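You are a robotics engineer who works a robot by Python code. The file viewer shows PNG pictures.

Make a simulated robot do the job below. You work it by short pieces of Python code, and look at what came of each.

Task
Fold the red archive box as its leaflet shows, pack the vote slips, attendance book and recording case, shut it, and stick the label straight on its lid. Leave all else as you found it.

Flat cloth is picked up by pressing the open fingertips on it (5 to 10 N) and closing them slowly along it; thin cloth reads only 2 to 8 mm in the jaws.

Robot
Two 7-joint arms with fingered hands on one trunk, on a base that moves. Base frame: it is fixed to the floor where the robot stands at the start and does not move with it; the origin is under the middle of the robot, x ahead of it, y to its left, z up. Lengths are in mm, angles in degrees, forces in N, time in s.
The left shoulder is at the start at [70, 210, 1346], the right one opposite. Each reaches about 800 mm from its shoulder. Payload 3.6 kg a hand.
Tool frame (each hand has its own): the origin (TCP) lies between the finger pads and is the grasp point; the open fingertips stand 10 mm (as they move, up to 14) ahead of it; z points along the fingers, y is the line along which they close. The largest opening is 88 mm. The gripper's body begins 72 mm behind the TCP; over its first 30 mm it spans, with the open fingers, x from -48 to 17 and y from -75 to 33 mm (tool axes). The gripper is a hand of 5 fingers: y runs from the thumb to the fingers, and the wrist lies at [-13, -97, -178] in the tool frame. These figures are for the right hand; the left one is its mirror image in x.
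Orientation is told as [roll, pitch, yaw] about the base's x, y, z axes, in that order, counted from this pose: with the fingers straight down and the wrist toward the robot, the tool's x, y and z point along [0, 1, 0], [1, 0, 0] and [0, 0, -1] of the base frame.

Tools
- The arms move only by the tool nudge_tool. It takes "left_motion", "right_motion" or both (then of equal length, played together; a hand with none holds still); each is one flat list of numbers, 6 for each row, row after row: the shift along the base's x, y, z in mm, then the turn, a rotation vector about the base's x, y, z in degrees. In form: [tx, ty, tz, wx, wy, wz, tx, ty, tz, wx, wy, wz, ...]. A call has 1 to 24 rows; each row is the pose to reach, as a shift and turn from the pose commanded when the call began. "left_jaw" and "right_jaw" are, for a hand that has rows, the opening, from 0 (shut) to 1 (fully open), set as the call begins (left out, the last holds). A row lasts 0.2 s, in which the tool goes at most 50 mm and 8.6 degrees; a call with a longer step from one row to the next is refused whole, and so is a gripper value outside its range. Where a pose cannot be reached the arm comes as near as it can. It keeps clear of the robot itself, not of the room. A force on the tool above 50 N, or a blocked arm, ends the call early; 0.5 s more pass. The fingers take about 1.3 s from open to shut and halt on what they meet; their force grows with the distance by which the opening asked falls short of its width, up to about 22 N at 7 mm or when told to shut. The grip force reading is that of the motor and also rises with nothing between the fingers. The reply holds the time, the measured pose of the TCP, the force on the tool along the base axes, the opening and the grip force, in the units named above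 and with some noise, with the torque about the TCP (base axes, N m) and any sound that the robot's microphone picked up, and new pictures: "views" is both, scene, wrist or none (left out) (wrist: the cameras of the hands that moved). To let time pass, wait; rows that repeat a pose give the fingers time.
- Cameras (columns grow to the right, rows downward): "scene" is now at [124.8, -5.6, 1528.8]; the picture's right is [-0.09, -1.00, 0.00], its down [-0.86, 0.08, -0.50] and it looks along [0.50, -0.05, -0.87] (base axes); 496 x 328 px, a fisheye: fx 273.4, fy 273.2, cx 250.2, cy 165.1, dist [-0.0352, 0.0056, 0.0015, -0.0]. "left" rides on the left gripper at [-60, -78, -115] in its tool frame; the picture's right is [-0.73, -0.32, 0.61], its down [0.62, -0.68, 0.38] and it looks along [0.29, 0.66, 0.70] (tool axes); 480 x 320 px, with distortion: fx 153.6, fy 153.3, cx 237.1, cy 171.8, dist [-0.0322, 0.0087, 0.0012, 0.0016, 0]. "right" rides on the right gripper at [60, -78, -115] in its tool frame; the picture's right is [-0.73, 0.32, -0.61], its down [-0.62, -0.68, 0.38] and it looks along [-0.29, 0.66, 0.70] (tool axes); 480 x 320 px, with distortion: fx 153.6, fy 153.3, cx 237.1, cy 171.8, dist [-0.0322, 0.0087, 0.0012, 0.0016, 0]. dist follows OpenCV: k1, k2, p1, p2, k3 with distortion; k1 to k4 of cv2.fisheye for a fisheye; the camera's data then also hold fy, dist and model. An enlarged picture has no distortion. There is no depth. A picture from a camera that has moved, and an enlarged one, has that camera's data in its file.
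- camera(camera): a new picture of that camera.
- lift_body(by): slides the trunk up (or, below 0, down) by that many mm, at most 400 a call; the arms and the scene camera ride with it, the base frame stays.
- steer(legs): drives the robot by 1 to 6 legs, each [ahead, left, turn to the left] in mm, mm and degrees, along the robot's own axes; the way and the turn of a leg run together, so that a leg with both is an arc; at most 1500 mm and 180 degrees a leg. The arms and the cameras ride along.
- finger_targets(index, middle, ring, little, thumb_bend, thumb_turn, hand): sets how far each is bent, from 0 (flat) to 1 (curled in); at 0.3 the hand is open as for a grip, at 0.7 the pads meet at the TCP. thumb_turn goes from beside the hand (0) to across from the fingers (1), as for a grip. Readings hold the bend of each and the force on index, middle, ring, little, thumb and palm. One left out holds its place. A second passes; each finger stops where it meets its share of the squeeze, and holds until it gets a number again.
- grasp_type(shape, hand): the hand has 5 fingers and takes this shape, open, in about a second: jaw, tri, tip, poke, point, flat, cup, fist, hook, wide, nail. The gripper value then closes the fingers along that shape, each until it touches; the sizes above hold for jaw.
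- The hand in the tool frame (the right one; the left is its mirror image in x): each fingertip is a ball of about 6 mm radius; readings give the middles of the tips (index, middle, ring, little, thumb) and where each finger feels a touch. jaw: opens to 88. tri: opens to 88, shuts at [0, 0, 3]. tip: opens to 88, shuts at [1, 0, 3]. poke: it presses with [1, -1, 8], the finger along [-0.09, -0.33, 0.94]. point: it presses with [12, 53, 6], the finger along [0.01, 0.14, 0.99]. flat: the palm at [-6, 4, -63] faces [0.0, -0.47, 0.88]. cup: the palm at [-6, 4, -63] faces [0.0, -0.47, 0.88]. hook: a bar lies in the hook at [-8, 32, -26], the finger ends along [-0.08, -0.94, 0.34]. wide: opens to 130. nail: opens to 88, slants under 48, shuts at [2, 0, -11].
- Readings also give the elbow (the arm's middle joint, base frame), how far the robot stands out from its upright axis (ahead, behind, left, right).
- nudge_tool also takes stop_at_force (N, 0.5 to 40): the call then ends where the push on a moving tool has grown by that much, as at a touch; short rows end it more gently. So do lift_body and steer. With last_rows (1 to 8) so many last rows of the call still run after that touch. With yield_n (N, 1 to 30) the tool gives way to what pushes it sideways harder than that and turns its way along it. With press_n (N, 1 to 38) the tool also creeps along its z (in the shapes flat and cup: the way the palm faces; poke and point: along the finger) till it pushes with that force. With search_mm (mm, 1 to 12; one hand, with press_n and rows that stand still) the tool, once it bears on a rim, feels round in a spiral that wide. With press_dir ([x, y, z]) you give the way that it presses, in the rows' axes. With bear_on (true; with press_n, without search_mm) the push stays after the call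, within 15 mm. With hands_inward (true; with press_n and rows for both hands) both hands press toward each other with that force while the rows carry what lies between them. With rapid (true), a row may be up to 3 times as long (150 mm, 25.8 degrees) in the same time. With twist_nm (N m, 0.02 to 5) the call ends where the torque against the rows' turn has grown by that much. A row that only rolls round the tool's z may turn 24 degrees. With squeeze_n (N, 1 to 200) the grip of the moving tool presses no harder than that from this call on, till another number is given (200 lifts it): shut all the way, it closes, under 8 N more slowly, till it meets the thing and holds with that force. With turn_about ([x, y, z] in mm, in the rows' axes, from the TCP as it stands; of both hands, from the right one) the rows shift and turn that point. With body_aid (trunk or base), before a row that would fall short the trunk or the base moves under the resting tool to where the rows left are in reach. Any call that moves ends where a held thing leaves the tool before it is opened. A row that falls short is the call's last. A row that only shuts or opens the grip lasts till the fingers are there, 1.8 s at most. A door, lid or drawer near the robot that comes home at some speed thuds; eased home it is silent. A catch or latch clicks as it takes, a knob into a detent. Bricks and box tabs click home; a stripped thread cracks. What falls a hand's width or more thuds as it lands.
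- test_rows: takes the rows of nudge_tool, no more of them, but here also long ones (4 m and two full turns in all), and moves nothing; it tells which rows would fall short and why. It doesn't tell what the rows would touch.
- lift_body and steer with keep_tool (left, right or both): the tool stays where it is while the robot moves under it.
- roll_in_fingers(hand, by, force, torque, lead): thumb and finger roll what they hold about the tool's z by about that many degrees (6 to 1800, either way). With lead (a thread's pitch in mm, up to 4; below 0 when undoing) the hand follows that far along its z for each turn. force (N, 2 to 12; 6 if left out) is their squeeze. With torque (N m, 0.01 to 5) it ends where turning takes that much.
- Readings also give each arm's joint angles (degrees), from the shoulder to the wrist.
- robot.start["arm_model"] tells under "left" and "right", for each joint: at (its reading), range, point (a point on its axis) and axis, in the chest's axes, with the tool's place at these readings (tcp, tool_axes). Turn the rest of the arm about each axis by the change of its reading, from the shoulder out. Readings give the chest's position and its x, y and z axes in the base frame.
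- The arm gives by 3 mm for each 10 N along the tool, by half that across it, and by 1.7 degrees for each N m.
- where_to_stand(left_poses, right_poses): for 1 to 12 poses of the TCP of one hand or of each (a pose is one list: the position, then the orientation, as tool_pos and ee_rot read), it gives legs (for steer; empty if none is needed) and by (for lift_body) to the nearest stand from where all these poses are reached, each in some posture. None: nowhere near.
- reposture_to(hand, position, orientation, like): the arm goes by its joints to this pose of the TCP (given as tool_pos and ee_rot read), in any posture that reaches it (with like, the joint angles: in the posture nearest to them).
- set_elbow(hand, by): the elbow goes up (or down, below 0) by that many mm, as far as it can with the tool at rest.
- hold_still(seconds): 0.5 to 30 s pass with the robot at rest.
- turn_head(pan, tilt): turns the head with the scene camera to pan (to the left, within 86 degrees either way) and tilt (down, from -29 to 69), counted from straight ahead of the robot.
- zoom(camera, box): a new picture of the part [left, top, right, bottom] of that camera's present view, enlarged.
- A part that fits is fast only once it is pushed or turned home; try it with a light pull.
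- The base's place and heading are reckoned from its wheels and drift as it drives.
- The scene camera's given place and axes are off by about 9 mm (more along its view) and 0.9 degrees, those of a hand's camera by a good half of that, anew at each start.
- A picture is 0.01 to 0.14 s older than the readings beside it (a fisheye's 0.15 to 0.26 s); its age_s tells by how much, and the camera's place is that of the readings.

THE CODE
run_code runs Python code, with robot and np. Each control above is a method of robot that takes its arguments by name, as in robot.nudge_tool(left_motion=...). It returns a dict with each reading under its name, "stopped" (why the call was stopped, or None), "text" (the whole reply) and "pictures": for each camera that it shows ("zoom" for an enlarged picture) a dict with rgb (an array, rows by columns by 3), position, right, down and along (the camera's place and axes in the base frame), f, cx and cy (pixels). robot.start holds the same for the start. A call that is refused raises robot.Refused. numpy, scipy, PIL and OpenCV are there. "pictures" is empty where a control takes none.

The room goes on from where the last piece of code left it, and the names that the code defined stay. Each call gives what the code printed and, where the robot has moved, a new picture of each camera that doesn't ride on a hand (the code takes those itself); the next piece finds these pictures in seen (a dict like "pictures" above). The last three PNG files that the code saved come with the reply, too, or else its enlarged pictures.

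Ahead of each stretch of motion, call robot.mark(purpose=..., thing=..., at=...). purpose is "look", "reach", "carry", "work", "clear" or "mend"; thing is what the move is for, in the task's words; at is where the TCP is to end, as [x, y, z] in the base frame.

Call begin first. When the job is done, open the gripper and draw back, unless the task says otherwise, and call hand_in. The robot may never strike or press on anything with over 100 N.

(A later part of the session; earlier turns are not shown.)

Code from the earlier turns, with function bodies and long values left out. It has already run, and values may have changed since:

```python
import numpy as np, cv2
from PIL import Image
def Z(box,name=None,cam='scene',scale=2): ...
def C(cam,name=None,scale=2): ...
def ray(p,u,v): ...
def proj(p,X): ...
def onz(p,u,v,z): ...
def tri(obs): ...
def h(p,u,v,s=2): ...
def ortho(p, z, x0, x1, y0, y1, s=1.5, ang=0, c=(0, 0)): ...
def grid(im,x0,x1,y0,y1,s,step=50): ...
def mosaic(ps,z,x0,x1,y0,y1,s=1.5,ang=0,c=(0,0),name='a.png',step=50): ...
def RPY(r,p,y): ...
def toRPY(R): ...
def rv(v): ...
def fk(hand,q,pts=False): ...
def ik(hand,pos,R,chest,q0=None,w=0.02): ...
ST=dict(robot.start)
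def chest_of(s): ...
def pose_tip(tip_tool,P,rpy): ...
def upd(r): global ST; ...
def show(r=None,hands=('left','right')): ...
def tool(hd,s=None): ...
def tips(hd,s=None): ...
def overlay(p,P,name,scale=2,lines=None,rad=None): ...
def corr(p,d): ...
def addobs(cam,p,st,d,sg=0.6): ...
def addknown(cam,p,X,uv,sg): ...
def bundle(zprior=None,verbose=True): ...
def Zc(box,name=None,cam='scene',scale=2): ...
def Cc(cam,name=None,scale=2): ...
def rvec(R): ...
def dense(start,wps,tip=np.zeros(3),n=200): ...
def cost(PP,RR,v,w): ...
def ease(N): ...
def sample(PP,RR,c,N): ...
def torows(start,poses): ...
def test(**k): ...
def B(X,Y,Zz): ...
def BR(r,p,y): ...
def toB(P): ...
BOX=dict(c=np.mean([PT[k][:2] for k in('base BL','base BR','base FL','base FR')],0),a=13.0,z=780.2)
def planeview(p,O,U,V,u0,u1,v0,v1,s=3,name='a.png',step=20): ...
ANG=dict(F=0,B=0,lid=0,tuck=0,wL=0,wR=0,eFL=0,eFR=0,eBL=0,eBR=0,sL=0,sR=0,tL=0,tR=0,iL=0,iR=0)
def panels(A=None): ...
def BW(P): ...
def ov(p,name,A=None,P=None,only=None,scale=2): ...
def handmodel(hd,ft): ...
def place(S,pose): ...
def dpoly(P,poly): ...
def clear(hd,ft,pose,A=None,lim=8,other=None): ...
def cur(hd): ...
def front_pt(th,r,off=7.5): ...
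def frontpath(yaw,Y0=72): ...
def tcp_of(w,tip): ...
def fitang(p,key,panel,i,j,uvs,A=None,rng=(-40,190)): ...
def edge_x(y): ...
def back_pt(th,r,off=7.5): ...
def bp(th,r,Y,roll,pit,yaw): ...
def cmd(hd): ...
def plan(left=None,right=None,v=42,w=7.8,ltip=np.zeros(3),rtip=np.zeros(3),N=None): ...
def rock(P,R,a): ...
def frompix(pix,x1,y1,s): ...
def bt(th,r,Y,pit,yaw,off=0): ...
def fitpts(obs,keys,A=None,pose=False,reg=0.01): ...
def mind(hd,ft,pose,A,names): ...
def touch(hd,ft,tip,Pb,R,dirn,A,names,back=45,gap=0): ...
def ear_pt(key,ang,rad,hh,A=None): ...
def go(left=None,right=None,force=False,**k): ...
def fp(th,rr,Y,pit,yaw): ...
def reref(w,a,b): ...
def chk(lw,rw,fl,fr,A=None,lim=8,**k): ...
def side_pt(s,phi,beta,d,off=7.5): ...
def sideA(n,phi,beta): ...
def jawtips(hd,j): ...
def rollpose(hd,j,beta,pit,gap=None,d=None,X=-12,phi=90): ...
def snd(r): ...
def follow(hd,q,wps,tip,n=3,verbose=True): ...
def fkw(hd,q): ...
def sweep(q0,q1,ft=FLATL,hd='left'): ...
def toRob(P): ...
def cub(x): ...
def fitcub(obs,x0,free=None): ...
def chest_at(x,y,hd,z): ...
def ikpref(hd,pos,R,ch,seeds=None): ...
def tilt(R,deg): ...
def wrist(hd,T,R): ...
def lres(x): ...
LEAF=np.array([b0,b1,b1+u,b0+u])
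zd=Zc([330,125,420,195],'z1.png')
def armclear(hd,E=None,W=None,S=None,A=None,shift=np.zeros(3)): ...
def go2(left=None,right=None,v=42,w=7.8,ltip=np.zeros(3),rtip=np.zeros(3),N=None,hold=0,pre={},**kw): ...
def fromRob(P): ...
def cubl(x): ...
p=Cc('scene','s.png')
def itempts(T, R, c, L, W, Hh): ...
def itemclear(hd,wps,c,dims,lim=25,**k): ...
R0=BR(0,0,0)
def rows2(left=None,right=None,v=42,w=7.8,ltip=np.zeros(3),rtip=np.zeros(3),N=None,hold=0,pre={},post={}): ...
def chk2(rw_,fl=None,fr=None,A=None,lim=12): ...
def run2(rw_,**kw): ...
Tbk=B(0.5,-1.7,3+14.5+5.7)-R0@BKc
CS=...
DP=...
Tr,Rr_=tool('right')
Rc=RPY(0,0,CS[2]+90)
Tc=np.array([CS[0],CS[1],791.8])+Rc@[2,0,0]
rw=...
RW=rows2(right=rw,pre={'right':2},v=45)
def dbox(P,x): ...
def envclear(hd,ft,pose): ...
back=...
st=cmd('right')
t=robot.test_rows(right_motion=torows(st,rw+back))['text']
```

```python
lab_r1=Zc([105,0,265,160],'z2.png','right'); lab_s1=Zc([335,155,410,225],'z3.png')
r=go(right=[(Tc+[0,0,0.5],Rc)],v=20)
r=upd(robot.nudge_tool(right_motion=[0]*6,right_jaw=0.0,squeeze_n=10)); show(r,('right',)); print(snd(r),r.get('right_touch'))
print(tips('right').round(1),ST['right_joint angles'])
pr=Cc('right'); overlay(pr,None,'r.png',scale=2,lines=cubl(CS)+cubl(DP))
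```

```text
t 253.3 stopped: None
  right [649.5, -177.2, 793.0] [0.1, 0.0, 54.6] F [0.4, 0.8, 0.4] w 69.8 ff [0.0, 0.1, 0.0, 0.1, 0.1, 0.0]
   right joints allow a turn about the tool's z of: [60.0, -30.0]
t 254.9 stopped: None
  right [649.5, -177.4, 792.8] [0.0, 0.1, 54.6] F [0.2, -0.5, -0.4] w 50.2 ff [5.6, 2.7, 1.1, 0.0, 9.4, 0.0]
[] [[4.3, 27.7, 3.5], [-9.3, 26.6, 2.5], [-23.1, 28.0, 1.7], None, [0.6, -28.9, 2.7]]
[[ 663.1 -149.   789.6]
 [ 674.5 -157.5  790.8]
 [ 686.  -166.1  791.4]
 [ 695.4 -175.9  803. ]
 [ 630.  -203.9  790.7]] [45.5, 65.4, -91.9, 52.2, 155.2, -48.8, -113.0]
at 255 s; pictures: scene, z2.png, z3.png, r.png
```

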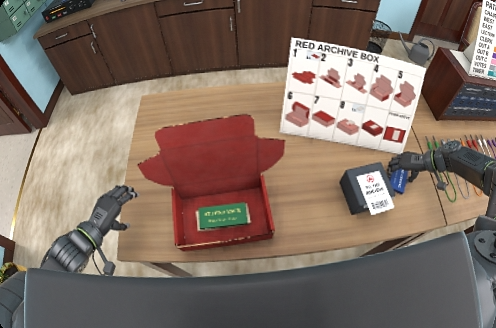

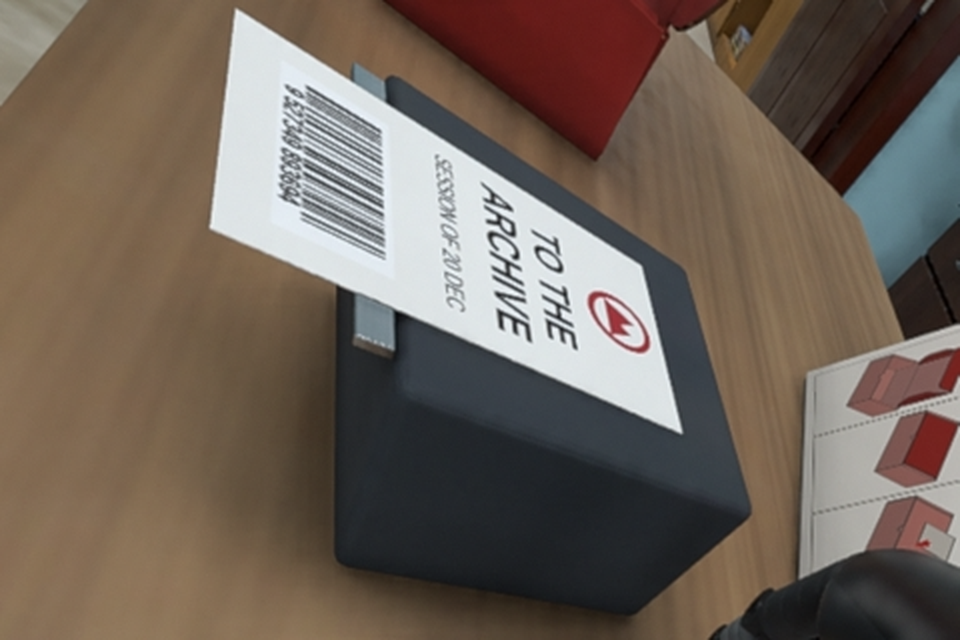

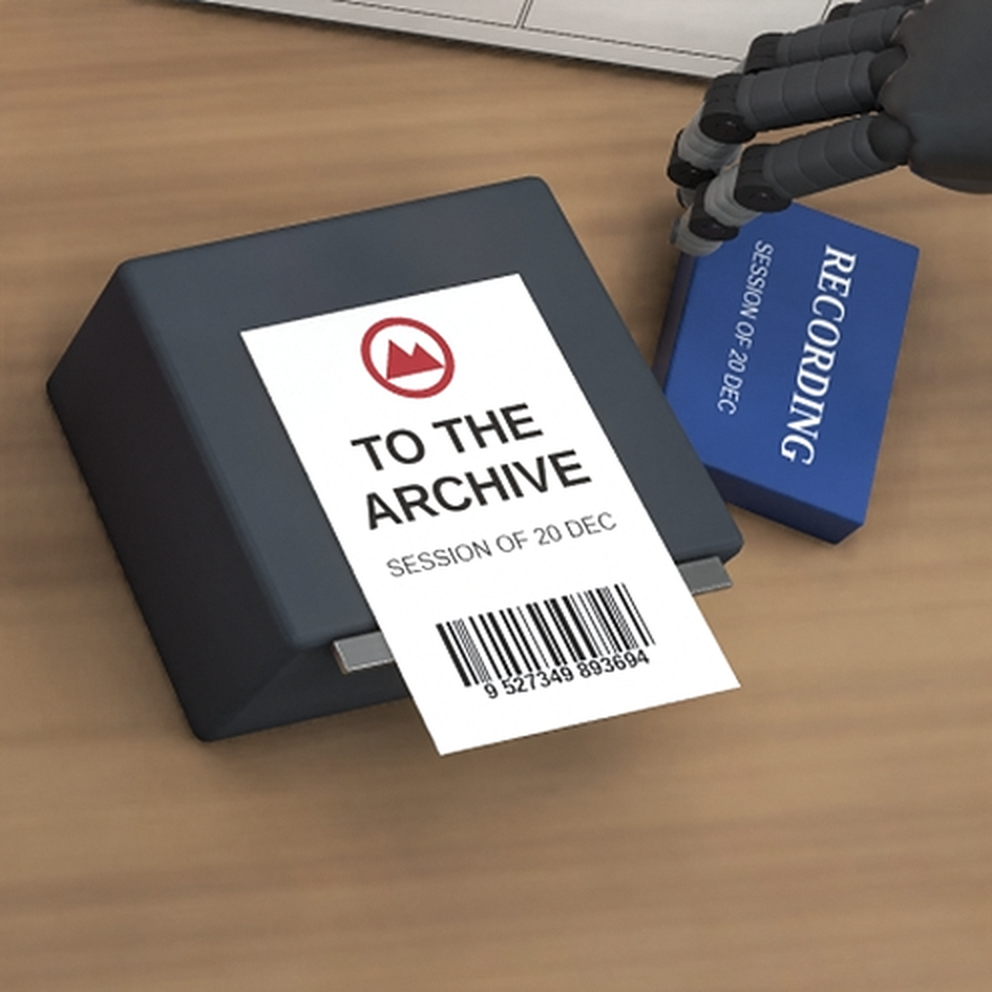

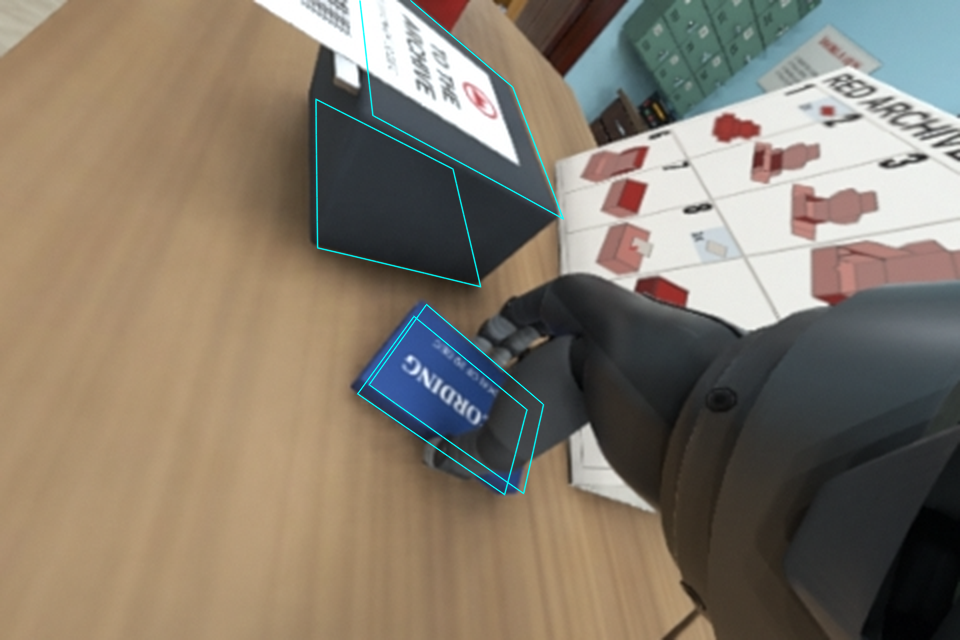

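```python
Tr,Rr_=tool('right'); CSc=np.array([1,-0.7,5.6]); Tcs=B(0,-1,30.5+7)-R0@CSc
rw=[(Tr+[0,-2,55],Rr_),(np.array([647,-160,905.]),RPY(0,-2,50)),(np.array([640,-30,918.]),RPY(0,-3,36)),(np.array([630,200,912.]),RPY(0,-3,14)),(Tcs+[0,-20,72],BR(0,0,1)),(Tcs+[0,0,10],R0)]
RW=rows2(right=rw,v=45)
t=chk2(RW,lim=15); itemclear('right',rw,CSc,(94,55,14),v=45)
print([ (envclear('right',ST['right_fingertips'],x)[0], round(float(dbox(itempts(*x,CSc,94,55,14),DP).min()))) for x in RW['right'][1]])
if 'every row' in t:
    robot.mark(purpose='carry',thing='recording case',at=Tcs.round().tolist())
    r=run2(RW)
    print(toB(tool('right')[0]),ST['right_elbow'],ST['right_joint angles'],ST['chest position'])
    pr=Cc('right'); ov(pr,'r.png'); pl=Cc('left'); ov(pl,'l.png')
```

```text
0 L other:idx-idxS=693 | R 
1 L other:idx-idxS=689 | R 
2 L other:idx-idxS=675 | R 
3 L other:idx-idxS=637 | R 
4 L other:idx-idxS=595 | R 
5 L other:idx-idxS=553 | R 
6 L other:idx-idxS=512 | R 
7 L other:idx-idxS=470 | R 
8 L other:idx-idxS=428 | R 
9 L other:idx-idxS=387 | R 
10 L other:cam-cam=341 | R 
11 L other:cam-cam=291 | R 
12 L other:cam-cam=243 | R 
13 L other:cam-cam=195 | R 
14 L other:cam-cam=152 | R 
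15 L other:cam-cam=140 | R 
16 L other:cam-cam=139 | R 
every row is in reach
[]
[(42, 32), (46, 30), (55, 39), (51, 46), (52, 49), (53, 50), (53, 50), (55, 49), (80, 53), (111, 82), (145, 121), (182, 163), (221, 206), (260, 250), (292, 286), (299, 296), (300, 298)]
t 259.9 stopped: None
  right [620.4, 365.8, 833.9] [0.3, 0.1, 0.8] F [0.9, 0.1, -0.4] w 50.7 ff [4.8, 2.7, 1.1, 0.0, 8.8, 0.1]
   []
[-1.  -1.4 53.7] [612.4, 123.6, 1174.5] [73.9, -0.8, -130.6, 105.7, 26.0, -79.1, 129.6] [267.3, 333.2, 1280.5]
at 260 s; pictures: scene, r.png, l.png
```

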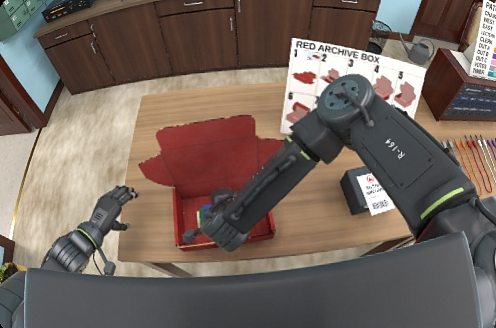

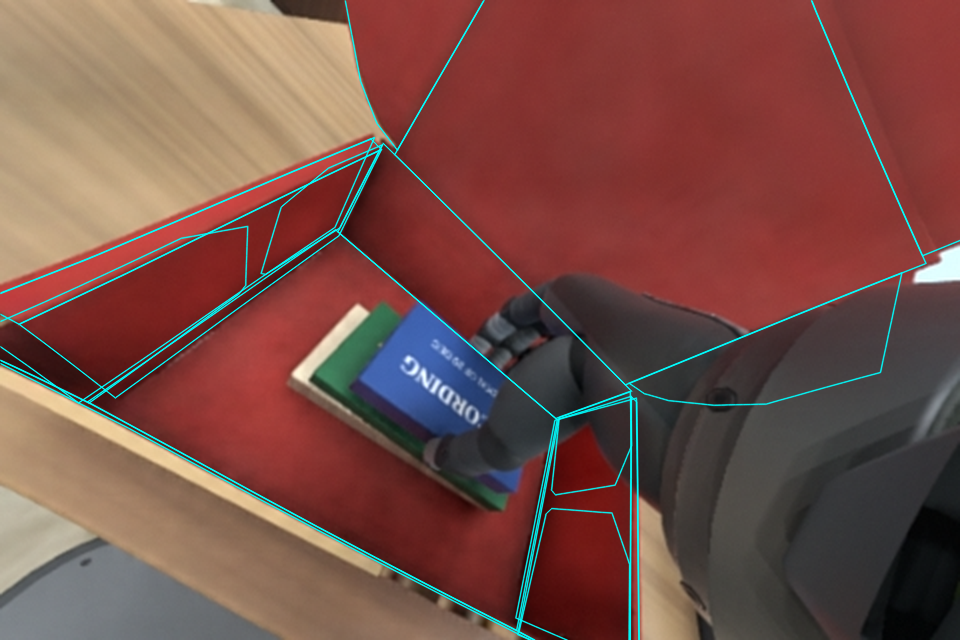

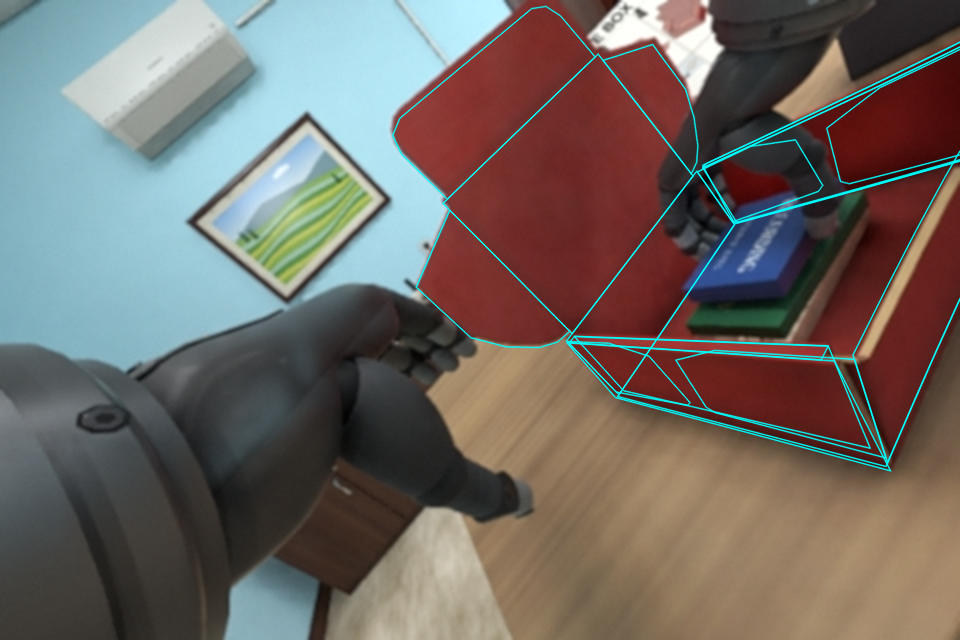

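```python
r=go(right=[(Tcs+[0,0,-3],R0)],v=7,stop_at_force=2.5)
print(toB(tool('right')[0]))
def lidA(lam,tau,gam=None,Bw=None):
    Bw=ANG['B'] if Bw is None else Bw
    A={'B':Bw,'lid':lam+90-Bw,'tuck':tau}
    if gam is not None: A.update(wL=gam,wR=gam)
    return A
def lidframe(lam,Bw=None):
    Bw=np.radians(ANG['B'] if Bw is None else Bw); l=np.radians(lam)
    L=np.array([75+72*np.cos(Bw),0,1.5+72*np.sin(Bw)])
    return L,np.array([-np.sin(l),0,np.cos(l)]),np.array([-np.cos(l),0,-np.sin(l)])   # hinge, along lid, inward normal
def tuckpt(lam,tau,d,Y=0,off=0,Bw=None):
    L,s,n=lidframe(lam,Bw); t=np.radians(tau); u=s*np.cos(t)+n*np.sin(t); out=s*np.sin(t)-n*np.cos(t)
    return L+147*s+d*u+off*out+[0,Y,0]
def wingpt(sg,lam,gam,s_,d,off=0,Bw=None):
    L,s,n=lidframe(lam,Bw); g=np.radians(gam); ey=np.array([0,sg,0.]); u=ey*np.cos(g)+n*np.sin(g); out=ey*np.sin(g)-n*np.cos(g)
    return L+s_*s+108*ey+d*u+off*out
def wingR(sg,th,dn):  # natural grip; th: turn from pointing inward to pointing ahead, dn: fingers down
    return rv([0,0,BOX['a']])@rv([0,dn,0])@RPY(-90*sg,0,th*sg)
PT=np.array([0,0,3.])
lam0=ANG['B']+ANG['lid']-90; print(lam0,ANG)
tk=[(lam0,ANG['tuck'],-18),(-4,15,-26),(-4,45,-44),(-10,75,-58),(-18,107,-72)]
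tkw=[(B(*tuckpt(l,t,45,-3))-BR(0,pp,0)@PT,BR(0,pp,0)) for l,t,pp in tk]
for (l,t,pp),w_ in zip(tk,tkw): print(toB(w_[0]).round(1),clear('left',jawtips('left',0.03),w_,lidA(l,t),lim=6))
Tl,Rl=tool('left')
lw=[(B(30,150,230),BR(0,-34,-22)),(B(60,40,305),BR(0,-30,-6)),(B(102,0,312),BR(0,-22,0)),(tkw[0][0]+B(2,0,18)-B(0,0,0),tkw[0][1]),tkw[0]]
st=cmd('left'); print(robot.test_rows(left_motion=torows(st,lw+tkw[1:]))['text'][:300])
Tr,Rr_=tool('right')
wr0=(B(*wingpt(-1,lam0,0,104,110)),wingR(-1,15,0))
rw=[(Tr+[0,0,45],Rr_),(B(-3,-60,125),RPY(10,-3,2)),(B(10,-170,160),RPY(45,0,-3)),(B(60,-235,175),wingR(-1,15,0))]
st=cmd('right'); print(robot.test_rows(right_motion=torows(st,rw))['text'][:400])
o=follow('right',np.array(ST['right_joint angles']),rw,np.zeros(3))
```

```text
t 261.2 stopped: stopped in row 2 (right hand): the force on the tool changed by as much as was asked; the commanded pose now lies on the row's line, as far along as the tool got
  right [623.6, 365.9, 826.1] [-0.4, 0.3, 0.3] F [-0.2, -0.5, 0.4] w 51.0 ff [4.7, 2.9, 1.1, 0.0, 9.1, 0.0]
   right joints allow a turn about the tool's z of: [60.0, -220.0] | stopped in row 2 (right hand): the force on the tool changed by as much as was asked; the commanded pose now lies on the row's line, as far along as the tool got
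[ 2.2 -1.3 45.9]
-6.700000000000003 {'F': 86.1, 'B': 85.0, 'lid': -1.7, 'tuck': -1.6, 'wL': 3.9, 'wR': 0.5, 'eFL': 90, 'eFR': 90, 'eBL': 90, 'eBR': 90, 'sL': 90, 'sR': 90, 'tL': 90, 'tR': 90, 'iL': 90, 'iR': 90}
[104.   -3.  266.6] tuck:idx=-1 tuck:mid=0 tuck:ring=-2 tuck:lit=-7 tuck:thb=-1 tuck:idxS=1 tuck:ringS=5 tuck:litS=1
[ 81.6  -3.  266.7] tuck:idx=-1 tuck:mid=0 tuck:ring=-1 tuck:lit=-4 tuck:thb=-1 tuck:idxS=4 tuck:litS=5
[ 59.9  -3.  256. ] tuck:idx=-1 tuck:mid=0 tuck:ring=0 tuck:lit=-1 tuck:thb=-1
[ 63.5  -3.  238.6] tuck:idx=-1 tuck:mid=0 tuck:ring=0 tuck:lit=1 tuck:thb=-1
[ 78.9  -3.  214.7] tuck:idx=-1 tuck:mid=0 tuck:ring=0 tuck:lit=4 tuck:thb=-1 tuck:thbS=5
left hand would fall short: row 1, 2, 3, 4, 5, 6, 7, 8, 9 (row 1: joint 4 at its end (1 is at the shoulder); short by 17.0 mm and 1.0 degrees; the last pose is in reach with the trunk moved by 100.0 mm; with body_aid the robot looks for a place from which the rows are in reach)
left fingertips at th
every row is in reach
right fingertips at the last pose, as now bent (base frame): [[712.0, 127.0, 959.0], [712.0, 127.0, 945.0], [712.0, 125.0, 931.0], [706.0, 115.0, 918.0], [651.0, 143.0, 954.0]]
   [  72.3   -0.9 -129.9  103.1   26.1  -78.6  127.9] 0.0 0.0 [ 609.3  126.5 1169.6]
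   [  88.4   22.3 -138.1  131.6    6.8  -70.9  142.9] 0.0 0.0 [ 605.5    1.  1250.8]
   [  87.1   56.6 -140.6  131.   -26.5  -37.8  158.4] 0.0 0.0 [ 488.6 -139.3 1248.9]
   [ -7.9  62.4 -33.8 117.9 -46.3   2.7 162.8] 0.0 0.0 [ 307.4 -146.2 1122.7]
   [-15.8  37.  -11.4 100.8 -32.9  29.2 151.6] 0.0 0.0 [ 270.2  -59.3 1034. ]
at 261 s; pictures: scene
```

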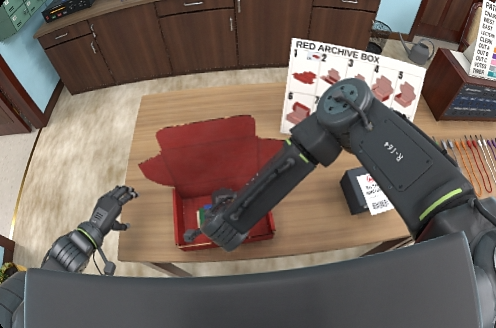

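```python
Dw=rv([0,0,-3.6])@np.array([-75,25,0.])
def shf(ws,d=Dw): return [(T-d,R) for T,R in ws]
SW,DWg=106,42
def wpose(sg,lam,gam,th,dn,d=DWg,s_=SW,Bw=None):
    R=wingR(sg,th,dn); return (B(*wingpt(sg,lam,gam,s_,d,Bw=Bw))-R@PT,R)
seq=[(lam0,0,15,0,85),(-5,25,38,0,85),(-5,55,58,0,85),(-5,98,72,0,85),(10,98,72,8,88),(25,98,72,16,90),(42,95,70,24,90)]
WL=[wpose(1,l,g,th,dn,Bw=b) for l,g,th,dn,b in seq]; WR=[wpose(-1,l,g,th,dn,Bw=b) for l,g,th,dn,b in seq]
for (l,g,th,dn,b),a,c in zip(seq,WL,WR):
    A=lidA(l,66,g,b)
    print((l,g),toB(a[0]).round(),'wrist',toB(wrist('left',*a)).round(),clear('left',jawtips('left',0.03),a,A,lim=12,other=place(handmodel('right',jawtips('right',0.03)),c)))
rwA=[(Tr+[0,0,45],Rr_),(B(-3,-60,125),RPY(10,-3,2)),(B(30,-170,160),RPY(45,0,-3)),(B(120,-250,175),wingR(-1,15,0))]
st=cmd('right'); print(robot.test_rows(right_motion=torows(st,rwA+shf(WR)))['text'][:400])
Tl,Rl=tool('left')
lwT=[(B(30,150,230),BR(0,-34,-22)),(B(60,40,305),BR(0,-30,-6)),(B(102,0,312),BR(0,-22,0)),tkw[0]]
lwW=[(B(20,10,250),BR(0,-65,0)),(B(10,150,235),BR(-45,-40,-5)),(B(70,225,185),wingR(1,15,0))]
st=cmd('left'); print(robot.test_rows(left_motion=torows(st,shf(lwT+tkw[1:]+lwW+WL)))['text'][:400])
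print('R'); o=follow('right',np.array(ST['right_joint angles']),rwA+shf(WR),np.zeros(3))
print('L'); o=follow('left',np.array(ST['left_joint angles']),shf(lwT+tkw[1:]+lwW+WL),np.zeros(3))
```

```text
(-6.700000000000003, 0) [ 93. 153. 179.] wrist [-47. 300. 166.] wL:idx=-2 wL:mid=1 wL:ring=1 wL:lit=0 wL:thb=-1 wL:idxS=3 wL:midS=11 wL:ringS=11 wL:litS=9 other:thb-thb=283
(-5, 25) [ 71. 148. 180.] wrist [-115.  229.  167.] wL:idx=-1 wL:mid=1 wL:ring=1 wL:lit=-1 wL:thb=-1 wL:idxS=4 wL:midS=11 wL:ringS=11 wL:litS=9 other:thb-thb=269
(-5, 55) [ 54. 134. 182.] wrist [-149.  146.  169.] wL:idx=-1 wL:mid=1 wL:ring=1 wL:lit=1 wL:thb=-1 wL:idxS=6 wL:litS=11 wL:thbS=11 other:wrist-wrist=209
(-5, 98) [ 46. 103. 182.] wrist [-153.   66.  169.] wL:idx=-1 wL:mid=-1 wL:ring=0 wL:lit=5 wL:thb=-2 wL:idxS=10 wL:thbS=1 other:wrist-wrist=50
(10, 98) [ 15. 103. 171.] wrist [-184.   66.  186.] wL:idx=-2 wL:mid=0 wL:ring=1 wL:lit=7 wL:thb=-2 wL:idxS=9 wL:thbS=1 other:wrist-wrist=50
(25, 98) [-10. 103. 153.] wrist [-205.   66.  195.] wL:idx=-2 wL:mid=0 wL:ring=2 wL:lit=11 wL:thb=-2 wL:idxS=9 wL:thbS=2 other:wrist-wrist=50
(42, 95) [-30. 105. 125.] wrist [-218.   75.  195.] tuck:thbS=-2 wL:idx=-2 wL:mid=0 wL:ring=2 wL:thb=-1 wL:idxS=9 wL:thbS=4 other:wrist-wrist=68
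right hand would fall short: row 7, 8 (row 7: the arm would meet the robot's body; short by 5.0 mm and 4.0 degrees; another posture of the arm reaches the last pose; with body_aid the robot looks for a place from which the rows are in reach)
right fingertips at the last pose, as now bent (base frame): [[678.0, 203.0, 903.0], [673.0, 203.0, 891.0], [665.0, 202.0, 879.0], [650.0, 201.0, 871.0], [657
left hand would fall short: row 3, 4, 6, 7, 8, 9, 10, 14, 15, 16, 17, 18 (row 3: the arm would meet the robot's body; short by 38.0 mm and 7.0 degrees; the last pose is in reach with the trunk moved by -100.0 mm; with body_aid the robot looks for a place from which the rows are in reach)
left fingertips at the last pose, as now bent (base frame): [[682.0, 480.0, 904.0], [676.0, 480.0, 891.0], [668
R
   [  72.3   -0.9 -129.9  103.1   26.1  -78.6  127.9] 0.0 0.0 [ 609.3  126.5 1169.6]
   [  86.5   12.1 -134.4  126.4   17.2  -76.9  138.8] 0.0 0.0 [ 621.    54.5 1241.6]
   [  89.7   37.4 -140.9  133.2   -6.3  -57.7  147. ] 0.0 0.0 [ 565.2  -69.7 1256.9]
   [  84.9   58.6 -135.9  126.8  -28.3  -31.2  161.5] 0.0 0.0 [ 480.  -144.1 1244.2]
   [ 15.   66.8 -56.3 115.1 -48.3  -2.2 170. ] 0.0 0.0 [ 357.  -157.4 1146.8]
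   [ -5.2  47.5 -22.1 100.  -36.5  21.6 156.4] 0.0 0.0 [ 315.1 -101.  1064. ]
   [  3.   35.  -22.   88.  -33.2  27.4 154.9] 0.0 0.0 [ 351.4  -51.3 1024.9]
   [  0.4  26.4 -22.   94.2 -37.3  11.6 151.5] 0.0 0.0 [ 342.4  -10.6 1001.4]
   [-12.    9.3 -12.3 103.8 -45.4   0.1 141.7] 0.0 0.0 [283.6  76.9 977.7]
   [-20.  -21.   -1.8 105.4 -24.1   4.9  93.7] 0.1 0.1 [ 258.8  232.8 1001.8]
   [-26.  -21.  -14.9 107.1  70.   22.1  -5.1] 0.0 0.0 [ 230.5  240.8 1013.3]
   [-33.7 -17.8 -17.7 114.9 108.5  28.3 -44.8] 0.0 0.0 [ 190.9  228.4 1024.6]
L
   [-51.4  55.7   6.8 127.1  15.7  -4.4  25.1] 0.0 0.0 [ 250.2  799.6 1151.5]
   [-25.2  47.3  -4.3 133.7  14.  -28.3  26.9] 0.0 0.0 [ 300.   765.2 1078.4]
   [ -1.3  26.1 -19.4 139.9  -1.4 -62.7  27. ] 0.0 0.0 [377.5 662.2 999.9]
   [ 11.  -18.8 -21.8 124.7 -30.7 -79.    7.4] 0.0 0.0 [ 422.8  423.6 1003.8]
   [  5.3 -16.  -25.9 120.9 -35.8 -72.   16.4] 0.0 0.0 [395.5 437.3 992.8]
   [ -7.3  -7.4 -32.4 122.1 -53.6 -47.8  36.1] 0.0 0.0 [331.  483.4 977.5]
   [ -6.    2.6 -36.8 107.9 -93.7 -39.9  84.1] 0.0 0.0 [339.5 534.7 972.4]
   [-11.3   7.8 -41.2 116.5 -97.1 -44.3  84.6] 0.0 0.0 [311.7 562.6 975.5]
   [-14.6  22.5 -34.  129.4 -68.2 -34.8  81.3] 0.0 0.0 [305.6 642.8 993.9]
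   [-18.7  42.3 -20.9 132.  -48.1 -19.9  96.8] 0.0 0.0 [ 312.   738.9 1049.9]
   [-23.2  49.9  -6.6 123.2 -36.3   6.7 109.9] 0.0 0.0 [ 311.3  773.  1085. ]
   [-23.5  47.7  -2.8 114.1 -26.3  16.8 118.4] 0.0 0.0 [ 306.9  766.4 1078.2]
   [-17.8  47.1  -6.  102.2 -17.8  24.7 128.7] 0.0 0.0 [ 326.   762.3 1070.6]
   [ -9.7  46.3 -12.8  91.5 -11.3  29.1 140.8] 0.0 0.0 [ 354.   755.1 1062.1]
   [ -6.1  34.9 -16.5  95.9 -15.9  15.  136.5] 0.0 0.0 [ 360.   706.  1022.5]
   [-17.9  13.6  -4.1 107.1 -23.7   2.5 125.2] 0.0 0.0 [289.  611.3 987.2]
   [-22.5 -18.4   5.4 110.5 -35.5   4.6 110.7] 0.0 0.0 [258.  448.9 999.6]
   [-27.6 -21.   -8.3 111.1  68.6  22.9  -0.8] 0.0 0.0 [ 235.   430.6 1014.7]
   [-36.8 -17.8 -12.1 119.  107.4  29.  -40.3] 0.0 0.0 [ 191.4  447.6 1031.2]
at 261 s; pictures: scene
```

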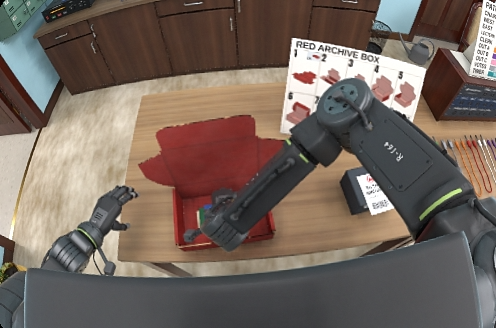

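```python
def tR(pp,roll): return rv([0,0,BOX['a']])@rv([0,pp,0])@RPY(roll,0,0)
def short(t): 
    t=t.split('\n')[0]; return 'ok' if 'every row' in t else t[t.find('short:')+6:][:150]
PTl=np.array([3,0,3.])
def tuckseq(roll,Y=10,d=47):
    tk=[(lam0,ANG['tuck'],-16),(-4,15,-26),(-4,45,-44),(-10,75,-56),(-18,107,-66)]
    W=[(B(*tuckpt(l,t,d,Y))-tR(pp,roll)@PTl,tR(pp,roll)) for l,t,pp in tk]
    ap=[(B(70,210,240),tR(-28,roll*.7)),(B(95,90,320),tR(-24,roll)),(W[0][0]+B(4,22,45)-B(0,0,0),W[0][1])]
    return ap,W
def wingseq(sg,th0=25,th1=60,dn0=0,dn1=14):
    seq=[(lam0,0,0,0,85),(-5,25,.3,0,85),(-5,55,.62,0,85),(-5,98,1,0,85),(12,98,1,.35,88),(26,98,1,.7,90),(39,94,1,1,90)]
    return seq,[wpose(sg,l,g,th0+(th1-th0)*f,dn0+(dn1-dn0)*e,d=50,s_=106,Bw=b) for l,g,f,e,b in seq]
for back,lf,dz in[(-75,25,0),(-120,25,0),(-75,25,60),(-120,25,-60)]:
    D=rv([0,0,-3.6])@np.array([back,lf,dz]); print(back,lf,dz)
    for roll in(-30,-45):
        ap,W=tuckseq(roll)
        print('  tuck',roll,short(robot.test_rows(left_motion=torows(cmd('left'),shf(ap+W,D)))['text']))
    for dn0,dn1 in[(0,14),(15,20)]:
        seq,WL=wingseq(1,dn0=dn0,dn1=dn1); seq,WR=wingseq(-1,dn0=dn0,dn1=dn1)
        pre=[(B(40,225,180),wingR(1,25,dn0))]
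        rwA=[(Tr+[0,0,45],Rr_),(B(-3,-60,125),RPY(10,-3,2)),(B(30,-170,160),RPY(45,0,-3)),(B(60,-225,180)-D*[0,1,1],wingR(-1,25,dn0))]
        print('  wing',dn0,'L',short(robot.test_rows(left_motion=torows(cmd('left'),shf(pre+WL,D)))['text']),'| R',short(robot.test_rows(right_motion=torows(cmd('right'),rwA+shf(WR,D)))['text']))
for dn0,dn1 in[(0,14),(15,20)]:
  seq,WL=wingseq(1,dn0=dn0,dn1=dn1)
  for (l,g,f,e,b),a in zip(seq,WL):
    print((l,g),toB(a[0]).round(),'wrist',toB(wrist('left',*a)).round(),clear('left',jawtips('left',0.03),a,lidA(l,66,g,b),lim=12))
```

```text
-75 25 0
  tuck -30  row 8 (row 8: the arm would meet the other arm; short by 18.0 mm and 6.0 degrees; another posture of the arm reaches the last pose; with body_aid the
  tuck -45 ok
  wing 0 L  row 5, 6, 7, 8 (row 5: the arm would meet the robot's body; short by 19.0 mm and 7.0 degrees; another posture of the arm reaches the last pose; with  | R  row 8 (row 8: the arm would meet the robot's body; short by 22.0 mm and 8.0 degrees; another posture of the arm reaches the last pose; with body_aid 
  wing 15 L  row 5, 6, 7, 8 (row 5: the arm would meet the robot's body; short by 3.0 mm and 1.0 degrees; the last pose is in reach with the trunk moved by -50.0  | R ok
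-120 25 0
  tuck -30 ok
  tuck -45 ok
  wing 0 L  row 5, 6, 7, 8 (row 5: the arm would meet the robot's body; short by 21.0 mm and 7.0 degrees; the last pose is in reach with the trunk moved by 50.0  | R  row 8, 9, 10, 11 (row 8: the arm would meet the robot's body; short by 19.0 mm and 7.0 degrees; another posture of the arm reaches the last pose; wit
  wing 15 L  row 6, 7, 8 (row 6: the arm would meet the other arm; short by 32.0 mm and 2.0 degrees; the last pose is in reach with the trunk moved by -100.0 mm;  | R ok
-75 25 60
  tuck -30  row 7, 8 (row 7: the arm would meet the other arm; short by 16.0 mm and 10.0 degrees; another posture of the arm reaches the last pose; with body_aid
  tuck -45 ok
  wing 0 L ok | R  row 8 (row 8: the arm would meet the robot's body; short by 30.0 mm and 11.0 degrees; another posture of the arm reaches the last pose; with body_aid
  wing 15 L  row 5, 6, 7, 8 (row 5: the arm would meet the robot's body; short by 28.0 mm and 11.0 degrees; another posture of the arm reaches the last pose; with | R ok
-120 25 -60
  tuck -30 ok
  tuck -45 ok
  wing 0 L  row 8 (row 8: the arm would meet the other arm; short by 23.0 mm and 3.0 degrees; the last pose is in reach with the trunk moved by -50.0 mm; with bo | R ok
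  wing 15 L ok | R ok
(-6.700000000000003, 0) [ 92. 161. 179.] wrist [-71. 281. 166.] wL:idx=-2 wL:mid=1 wL:ring=1 wL:lit=-2 wL:thb=-1 wL:idxS=1 wL:midS=9 wL:ringS=9 wL:litS=10
(-5, 25) [ 68. 156. 181.] wrist [-115.  244.  168.] wL:idx=-1 wL:mid=1 wL:ring=1 wL:lit=0 wL:thb=-1 wL:idxS=5 wL:midS=12 wL:ringS=11 wL:litS=11
(-5, 55) [ 48. 139. 182.] wrist [-149.  190.  169.] wL:idx=-1 wL:mid=1 wL:ring=1 wL:lit=4 wL:thb=-1 wL:idxS=8 wL:thbS=9
(-5, 98) [ 39. 103. 183.] wrist [-164.  108.  170.] wL:idx=-2 wL:mid=-2 wL:ring=0 wL:lit=6 wL:thb=-3 wL:idxS=10 wL:thbS=4
(12, 98) [  4. 103. 167.] wrist [-199.  108.  171.] wL:idx=-2 wL:mid=-1 wL:ring=1 wL:lit=9 wL:thb=-3 wL:idxS=9 wL:thbS=3
(26, 98) [-19. 103. 148.] wrist [-220.  108.  169.] wL:idx=-2 wL:mid=-1 wL:ring=2 wL:thb=-3 wL:idxS=9 wL:thbS=0
(39, 94) [-33. 106. 125.] wrist [-233.  111.  162.] wL:idx=-2 wL:mid=-1 wL:ring=2 wL:thb=-2 wL:idxS=9 wL:thbS=2 eFL:lit=12 sL:lit=9 sL:litS=12 tL:lit=9 tL:litS=12 iL:lit=10
(-6.700000000000003, 0) [ 92. 161. 179.] wrist [-69. 281. 208.] wL:idx=-1 wL:mid=-2 wL:ring=-6 wL:lit=-2 wL:thb=-1 wL:idxS=2 wL:midS=6 wL:ringS=3 wL:litS=5
(-5, 25) [ 68. 156. 181.] wrist [-112.  244.  216.] wL:idx=0 wL:mid=-1 wL:ring=-5 wL:lit=-3 wL:thb=-1 wL:idxS=6 wL:midS=9 wL:ringS=6 wL:litS=7
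(-5, 55) [ 48. 139. 183.] wrist [-145.  190.  221.] wL:idx=0 wL:mid=-1 wL:ring=-2 wL:lit=0 wL:thb=-1 wL:idxS=9 wL:ringS=11 wL:litS=12 wL:thbS=8
(-5, 98) [ 39. 103. 184.] wrist [-160.  108.  224.] wL:idx=-2 wL:mid=-1 wL:ring=1 wL:lit=8 wL:thb=-3 wL:idxS=9 wL:thbS=3
(12, 98) [  5. 103. 168.] wrist [-193.  108.  214.] wL:idx=-2 wL:mid=-1 wL:ring=2 wL:lit=12 wL:thb=-3 wL:idxS=9 wL:thbS=1
(26, 98) [-18. 103. 148.] wrist [-215.  108.  200.] wL:idx=-2 wL:mid=0 wL:ring=2 wL:thb=-3 wL:idxS=9 wL:thbS=0
(39, 94) [-33. 106. 125.] wrist [-228.  111.  182.] wL:idx=-2 wL:mid=0 wL:ring=3 wL:thb=-2 wL:idxS=9 wL:thbS=2 sL:lit=11 tL:lit=11 iL:lit=12
at 261 s; pictures: scene
```

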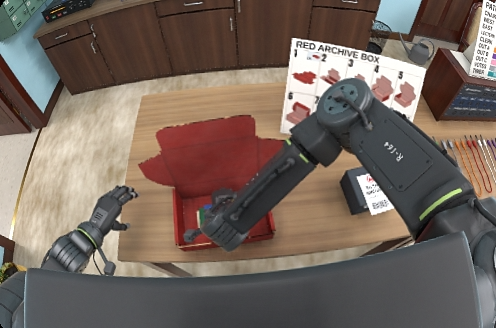

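```python
def wR2(sg,lam,gam,th,dn):
    L,s,n=lidframe(lam); g=np.radians(gam); out=np.array([0,sg,0.])*np.sin(g)-n*np.cos(g)
    return rv([0,0,BOX['a']])@rv(out*dn*sg)@RPY(-90*sg,0,th*sg)
def wp2(sg,lam,gam,th,dn,d=50,s_=104,Bw=None):
    R=wR2(sg,lam,gam,th,dn); return (B(*wingpt(sg,lam,gam,s_,d,Bw=Bw))-R@PT,R)
def wingseq(sg,dn0=20,dn1=28,th0=25,th1=60):
    seq=[(lam0,0,0,0,85),(-5,25,.3,0,85),(-5,55,.62,0,85),(-5,78,.84,0,85),(-5,98,1,0,85),(12,98,1,.35,88),(26,98,1,.7,90),(39,94,1,1,90)]
    return seq,[wp2(sg,l,g,th0+(th1-th0)*f,dn0+(dn1-dn0)*e,Bw=b) for l,g,f,e,b in seq]
def both(t):
    t=t.split('\n'); return 'ok' if 'every row' in t[0] else ' || '.join(x[:170] for x in t if 'short' in x)
ap,TW=tuckseq(-40)
for back,lf,dz in[(-90,25,0),(-120,25,0),(-90,25,-60),(-120,25,-60),(-150,25,0)]:
    D=rv([0,0,-3.6])@np.array([back,lf,dz])
    for dn0,dn1 in[(15,22),(25,32)]:
        seq,WL=wingseq(1,dn0,dn1); seq,WR=wingseq(-1,dn0,dn1)
        Lw=shf(ap+TW+[(B(20,30,262),tR(-60,-40)),(B(15,170,235),tR(-30,-60)),(WL[0][0]+[-25,55,25],WL[0][1])]+WL,D)
        Rw=[(Tr+[0,0,45],Rr_),(B(-3,-60,125),RPY(10,-3,2)),(B(30,-170,160),RPY(45,0,-3))]+shf([(WR[0][0]+[-25,-55,25],WR[0][1])]*8+WR,D)
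        print(back,lf,dz,dn0,both(robot.test_rows(left_motion=torows(cmd('left'),Lw),right_motion=torows(cmd('right'),Rw))['text']))
for dn0,dn1 in[(15,22),(25,32)]:
  seq,WL=wingseq(1,dn0,dn1)
  for (l,g,f,e,b),a in zip(seq,WL):
    print((l,g),toB(a[0]).round(),'wrist',toB(wrist('left',*a)).round(),clear('left',jawtips('left',0.03),a,lidA(l,66,g,b),lim=12))
```

```text
-90 25 0 15 ok
-90 25 0 25 ok
-120 25 0 15 ok
-120 25 0 25 ok
-90 25 -60 15 ok
-90 25 -60 25 ok
-120 25 -60 15 ok
-120 25 -60 25 ok
-150 25 0 15 ok
-150 25 0 25 ok
(-6.700000000000003, 0) [ 92. 161. 177.] wrist [-67. 285. 196.] wL:idx=-2 wL:mid=1 wL:ring=1 wL:lit=5 wL:thb=-1 wL:idxS=1 wL:midS=9 wL:ringS=11
(-5, 25) [ 68. 156. 179.] wrist [-112.  246.  208.] wL:idx=-1 wL:mid=1 wL:ring=1 wL:lit=5 wL:thb=-1 wL:idxS=5 wL:midS=12
(-5, 55) [ 47. 139. 181.] wrist [-145.  191.  218.] wL:idx=-1 wL:mid=1 wL:ring=1 wL:lit=5 wL:thb=-1 wL:idxS=8 wL:thbS=9
(-5, 78) [ 39. 120. 182.] wrist [-158.  145.  222.] wL:idx=-1 wL:mid=0 wL:ring=1 wL:lit=6 wL:thb=-2 wL:idxS=9 wL:thbS=6
(-5, 98) [ 38. 103. 182.] wrist [-161.  107.  221.] wL:idx=-2 wL:mid=-2 wL:ring=0 wL:lit=6 wL:thb=-3 wL:idxS=10 wL:thbS=3
(12, 98) [  5. 103. 166.] wrist [-192.  110.  213.] wL:idx=-2 wL:mid=-1 wL:ring=1 wL:lit=11 wL:thb=-3 wL:idxS=9 wL:thbS=1
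(26, 98) [-18. 103. 146.] wrist [-213.  113.  202.] wL:idx=-2 wL:mid=-1 wL:ring=2 wL:thb=-3 wL:idxS=9 wL:thbS=-1
(39, 94) [-32. 106. 124.] wrist [-224.  115.  187.] wL:idx=-2 wL:mid=-1 wL:ring=3 wL:thb=-2 wL:idxS=10 wL:thbS=1 sL:lit=10 sL:litS=12 tL:lit=10 tL:litS=12 iL:lit=11
(-6.700000000000003, 0) [ 92. 161. 178.] wrist [-65. 283. 218.] wL:idx=-2 wL:mid=1 wL:ring=1 wL:lit=10 wL:thb=-1 wL:idxS=1 wL:midS=9
(-5, 25) [ 68. 156. 180.] wrist [-108.  242.  235.] wL:idx=-1 wL:mid=1 wL:ring=1 wL:lit=9 wL:thb=-1 wL:idxS=5 wL:midS=12
(-5, 55) [ 48. 139. 182.] wrist [-137.  187.  251.] wL:idx=-1 wL:mid=1 wL:ring=1 wL:lit=9 wL:thb=-1 wL:idxS=8 wL:thbS=8
(-5, 78) [ 39. 120. 182.] wrist [-148.  144.  256.] wL:idx=-1 wL:mid=0 wL:ring=1 wL:lit=8 wL:thb=-2 wL:idxS=9 wL:thbS=5
(-5, 98) [ 39. 103. 182.] wrist [-151.  108.  255.] wL:idx=-2 wL:mid=-2 wL:ring=0 wL:lit=8 wL:thb=-3 wL:idxS=10 wL:thbS=2
(12, 98) [  5. 103. 166.] wrist [-181.  113.  247.] wL:idx=-2 wL:mid=-1 wL:ring=1 wL:thb=-3 wL:idxS=9 wL:thbS=-1
(26, 98) [-17. 103. 146.] wrist [-200.  116.  235.] wL:idx=-2 wL:mid=-1 wL:ring=3 wL:thb=-3 wL:idxS=9 wL:thbS=0
(39, 94) [-31. 106. 124.] wrist [-210.  117.  220.] tuck:thbS=7 wL:idx=-2 wL:mid=-1 wL:ring=4 wL:thb=-2 wL:idxS=10 wL:thbS=1
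at 261 s; pictures: scene
```

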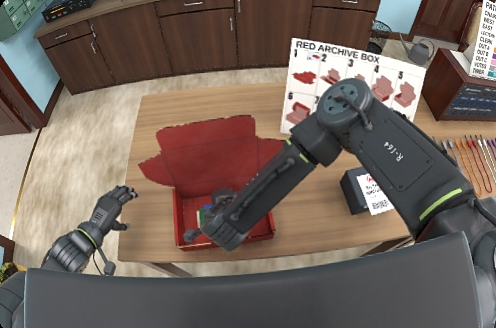

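```python
Tr,Rr_=tool('right')
rw=[(Tr+[0,0,42],Rr_),(B(0,-50,118),RPY(6,-3,2)),(B(20,-190,150),RPY(38,0,-6))]
RW=rows2(right=rw,pre={'right':2})
t=chk2(RW,fr=jawtips('right',0.78),lim=18)
if 'every row' in t:
    robot.mark(purpose='clear',thing='recording case',at=rw[-1][0].round().tolist())
    r=run2(RW,right_jaw=0.78)
    print(ST['right_elbow'],ST['right_joint angles'])
    robot.mark(purpose='reach',thing='tuck flap of the red archive box',at=TW[0][0].round().tolist())
    r=upd(robot.steer(legs=[[-105,25,0]])); show(r); print(snd(r),r['robot x, y, heading'],r['chest position'])
    zc=Zc([130,70,310,230],'z1.png'); ov(zc,'o.png'); pl=Cc('left'); ov(pl,'l.png'); pr=Cc('right'); ov(pr,'r.png')
```

```text
0 L other:cam-cam=140 | R 
1 L other:cam-cam=140 | R 
2 L other:cam-cam=137 | R 
3 L other:cam-cam=156 | R 
4 L other:cam-cam=203 | R 
5 L other:cam-cam=254 | R 
6 L other:idx-idx=295 | R 
7 L other:idx-idx=328 | R 
8 L other:idx-thb=353 | R 
9 L other:idx-thb=364 | R 
every row is in reach
t 265.4 stopped: None
  right [641.3, 176.9, 928.4] [38.1, -0.2, -5.9] F [-1.0, 0.0, 0.3] w 68.9 ff [0.0, 0.0, 0.1, 0.1, 0.0, 0.0]
   []
[439.6, -160.8, 1215.3] [69.9, 66.4, -119.6, 129.9, -13.3, -34.3, 137.1]
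t 267.1 stopped: None
  left [523.4, 610.7, 915.9] [0.2, -28.1, -30.2] F [0.1, 0.2, -0.3] w 69.4 ff [0.0, 0.0, 0.1, 0.1, 0.0, 0.0]
  right [537.9, 208.8, 929.6] [38.1, -0.3, -6.0] F [0.8, -0.2, 0.8] w 68.9 ff [0.0, 0.0, 0.0, 0.1, 0.0, 0.1]
[] [162.2, 363.1, -4.1] [166.3, 364.6, 1280.2]
at 267 s; pictures: scene, o.png, l.png, r.png
```

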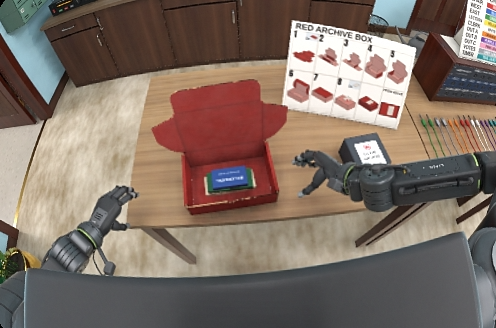

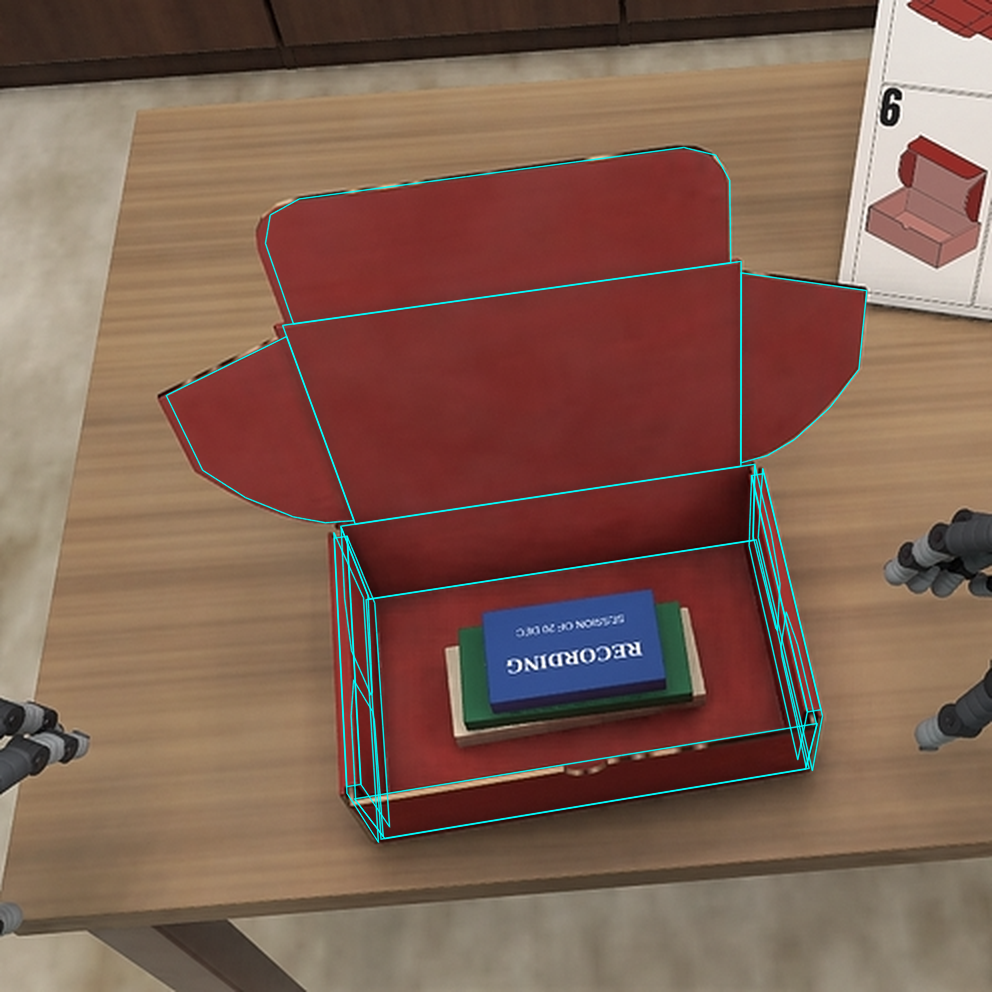

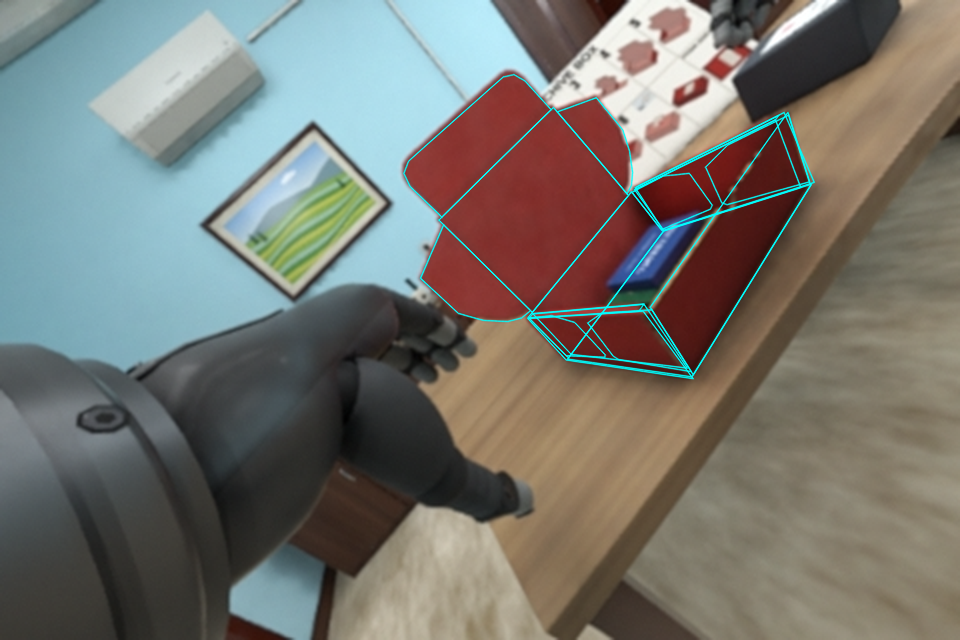

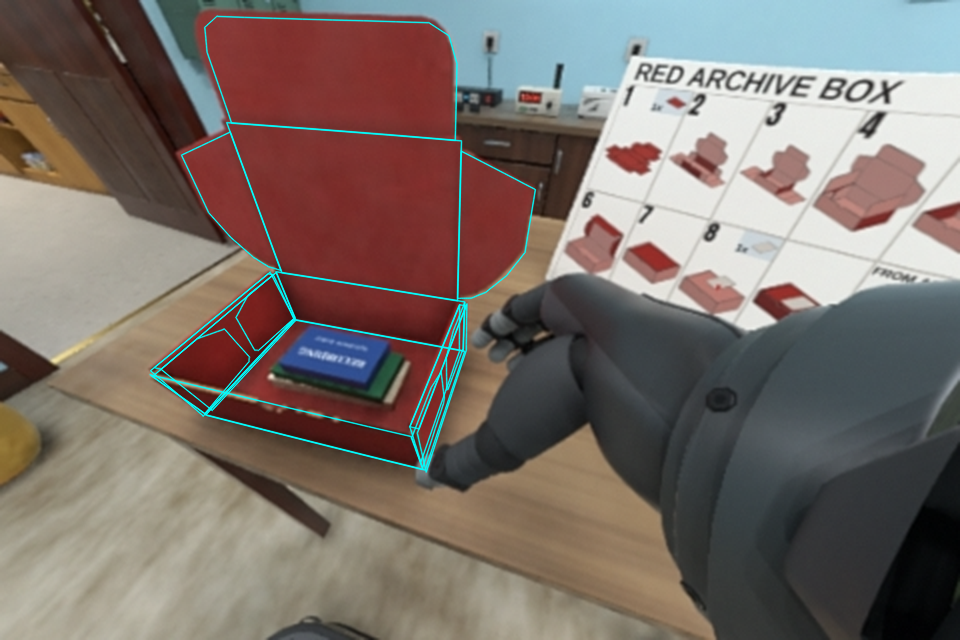

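```python
zl=Zc([190,25,350,185],'z2.png','left'); zr=Zc([65,0,285,240],'z3.png','right')
Image.fromarray(zc['rgb']).save('z1.png')
```

```text
at 267 s; pictures: z2.png, z3.png, z1.png
```

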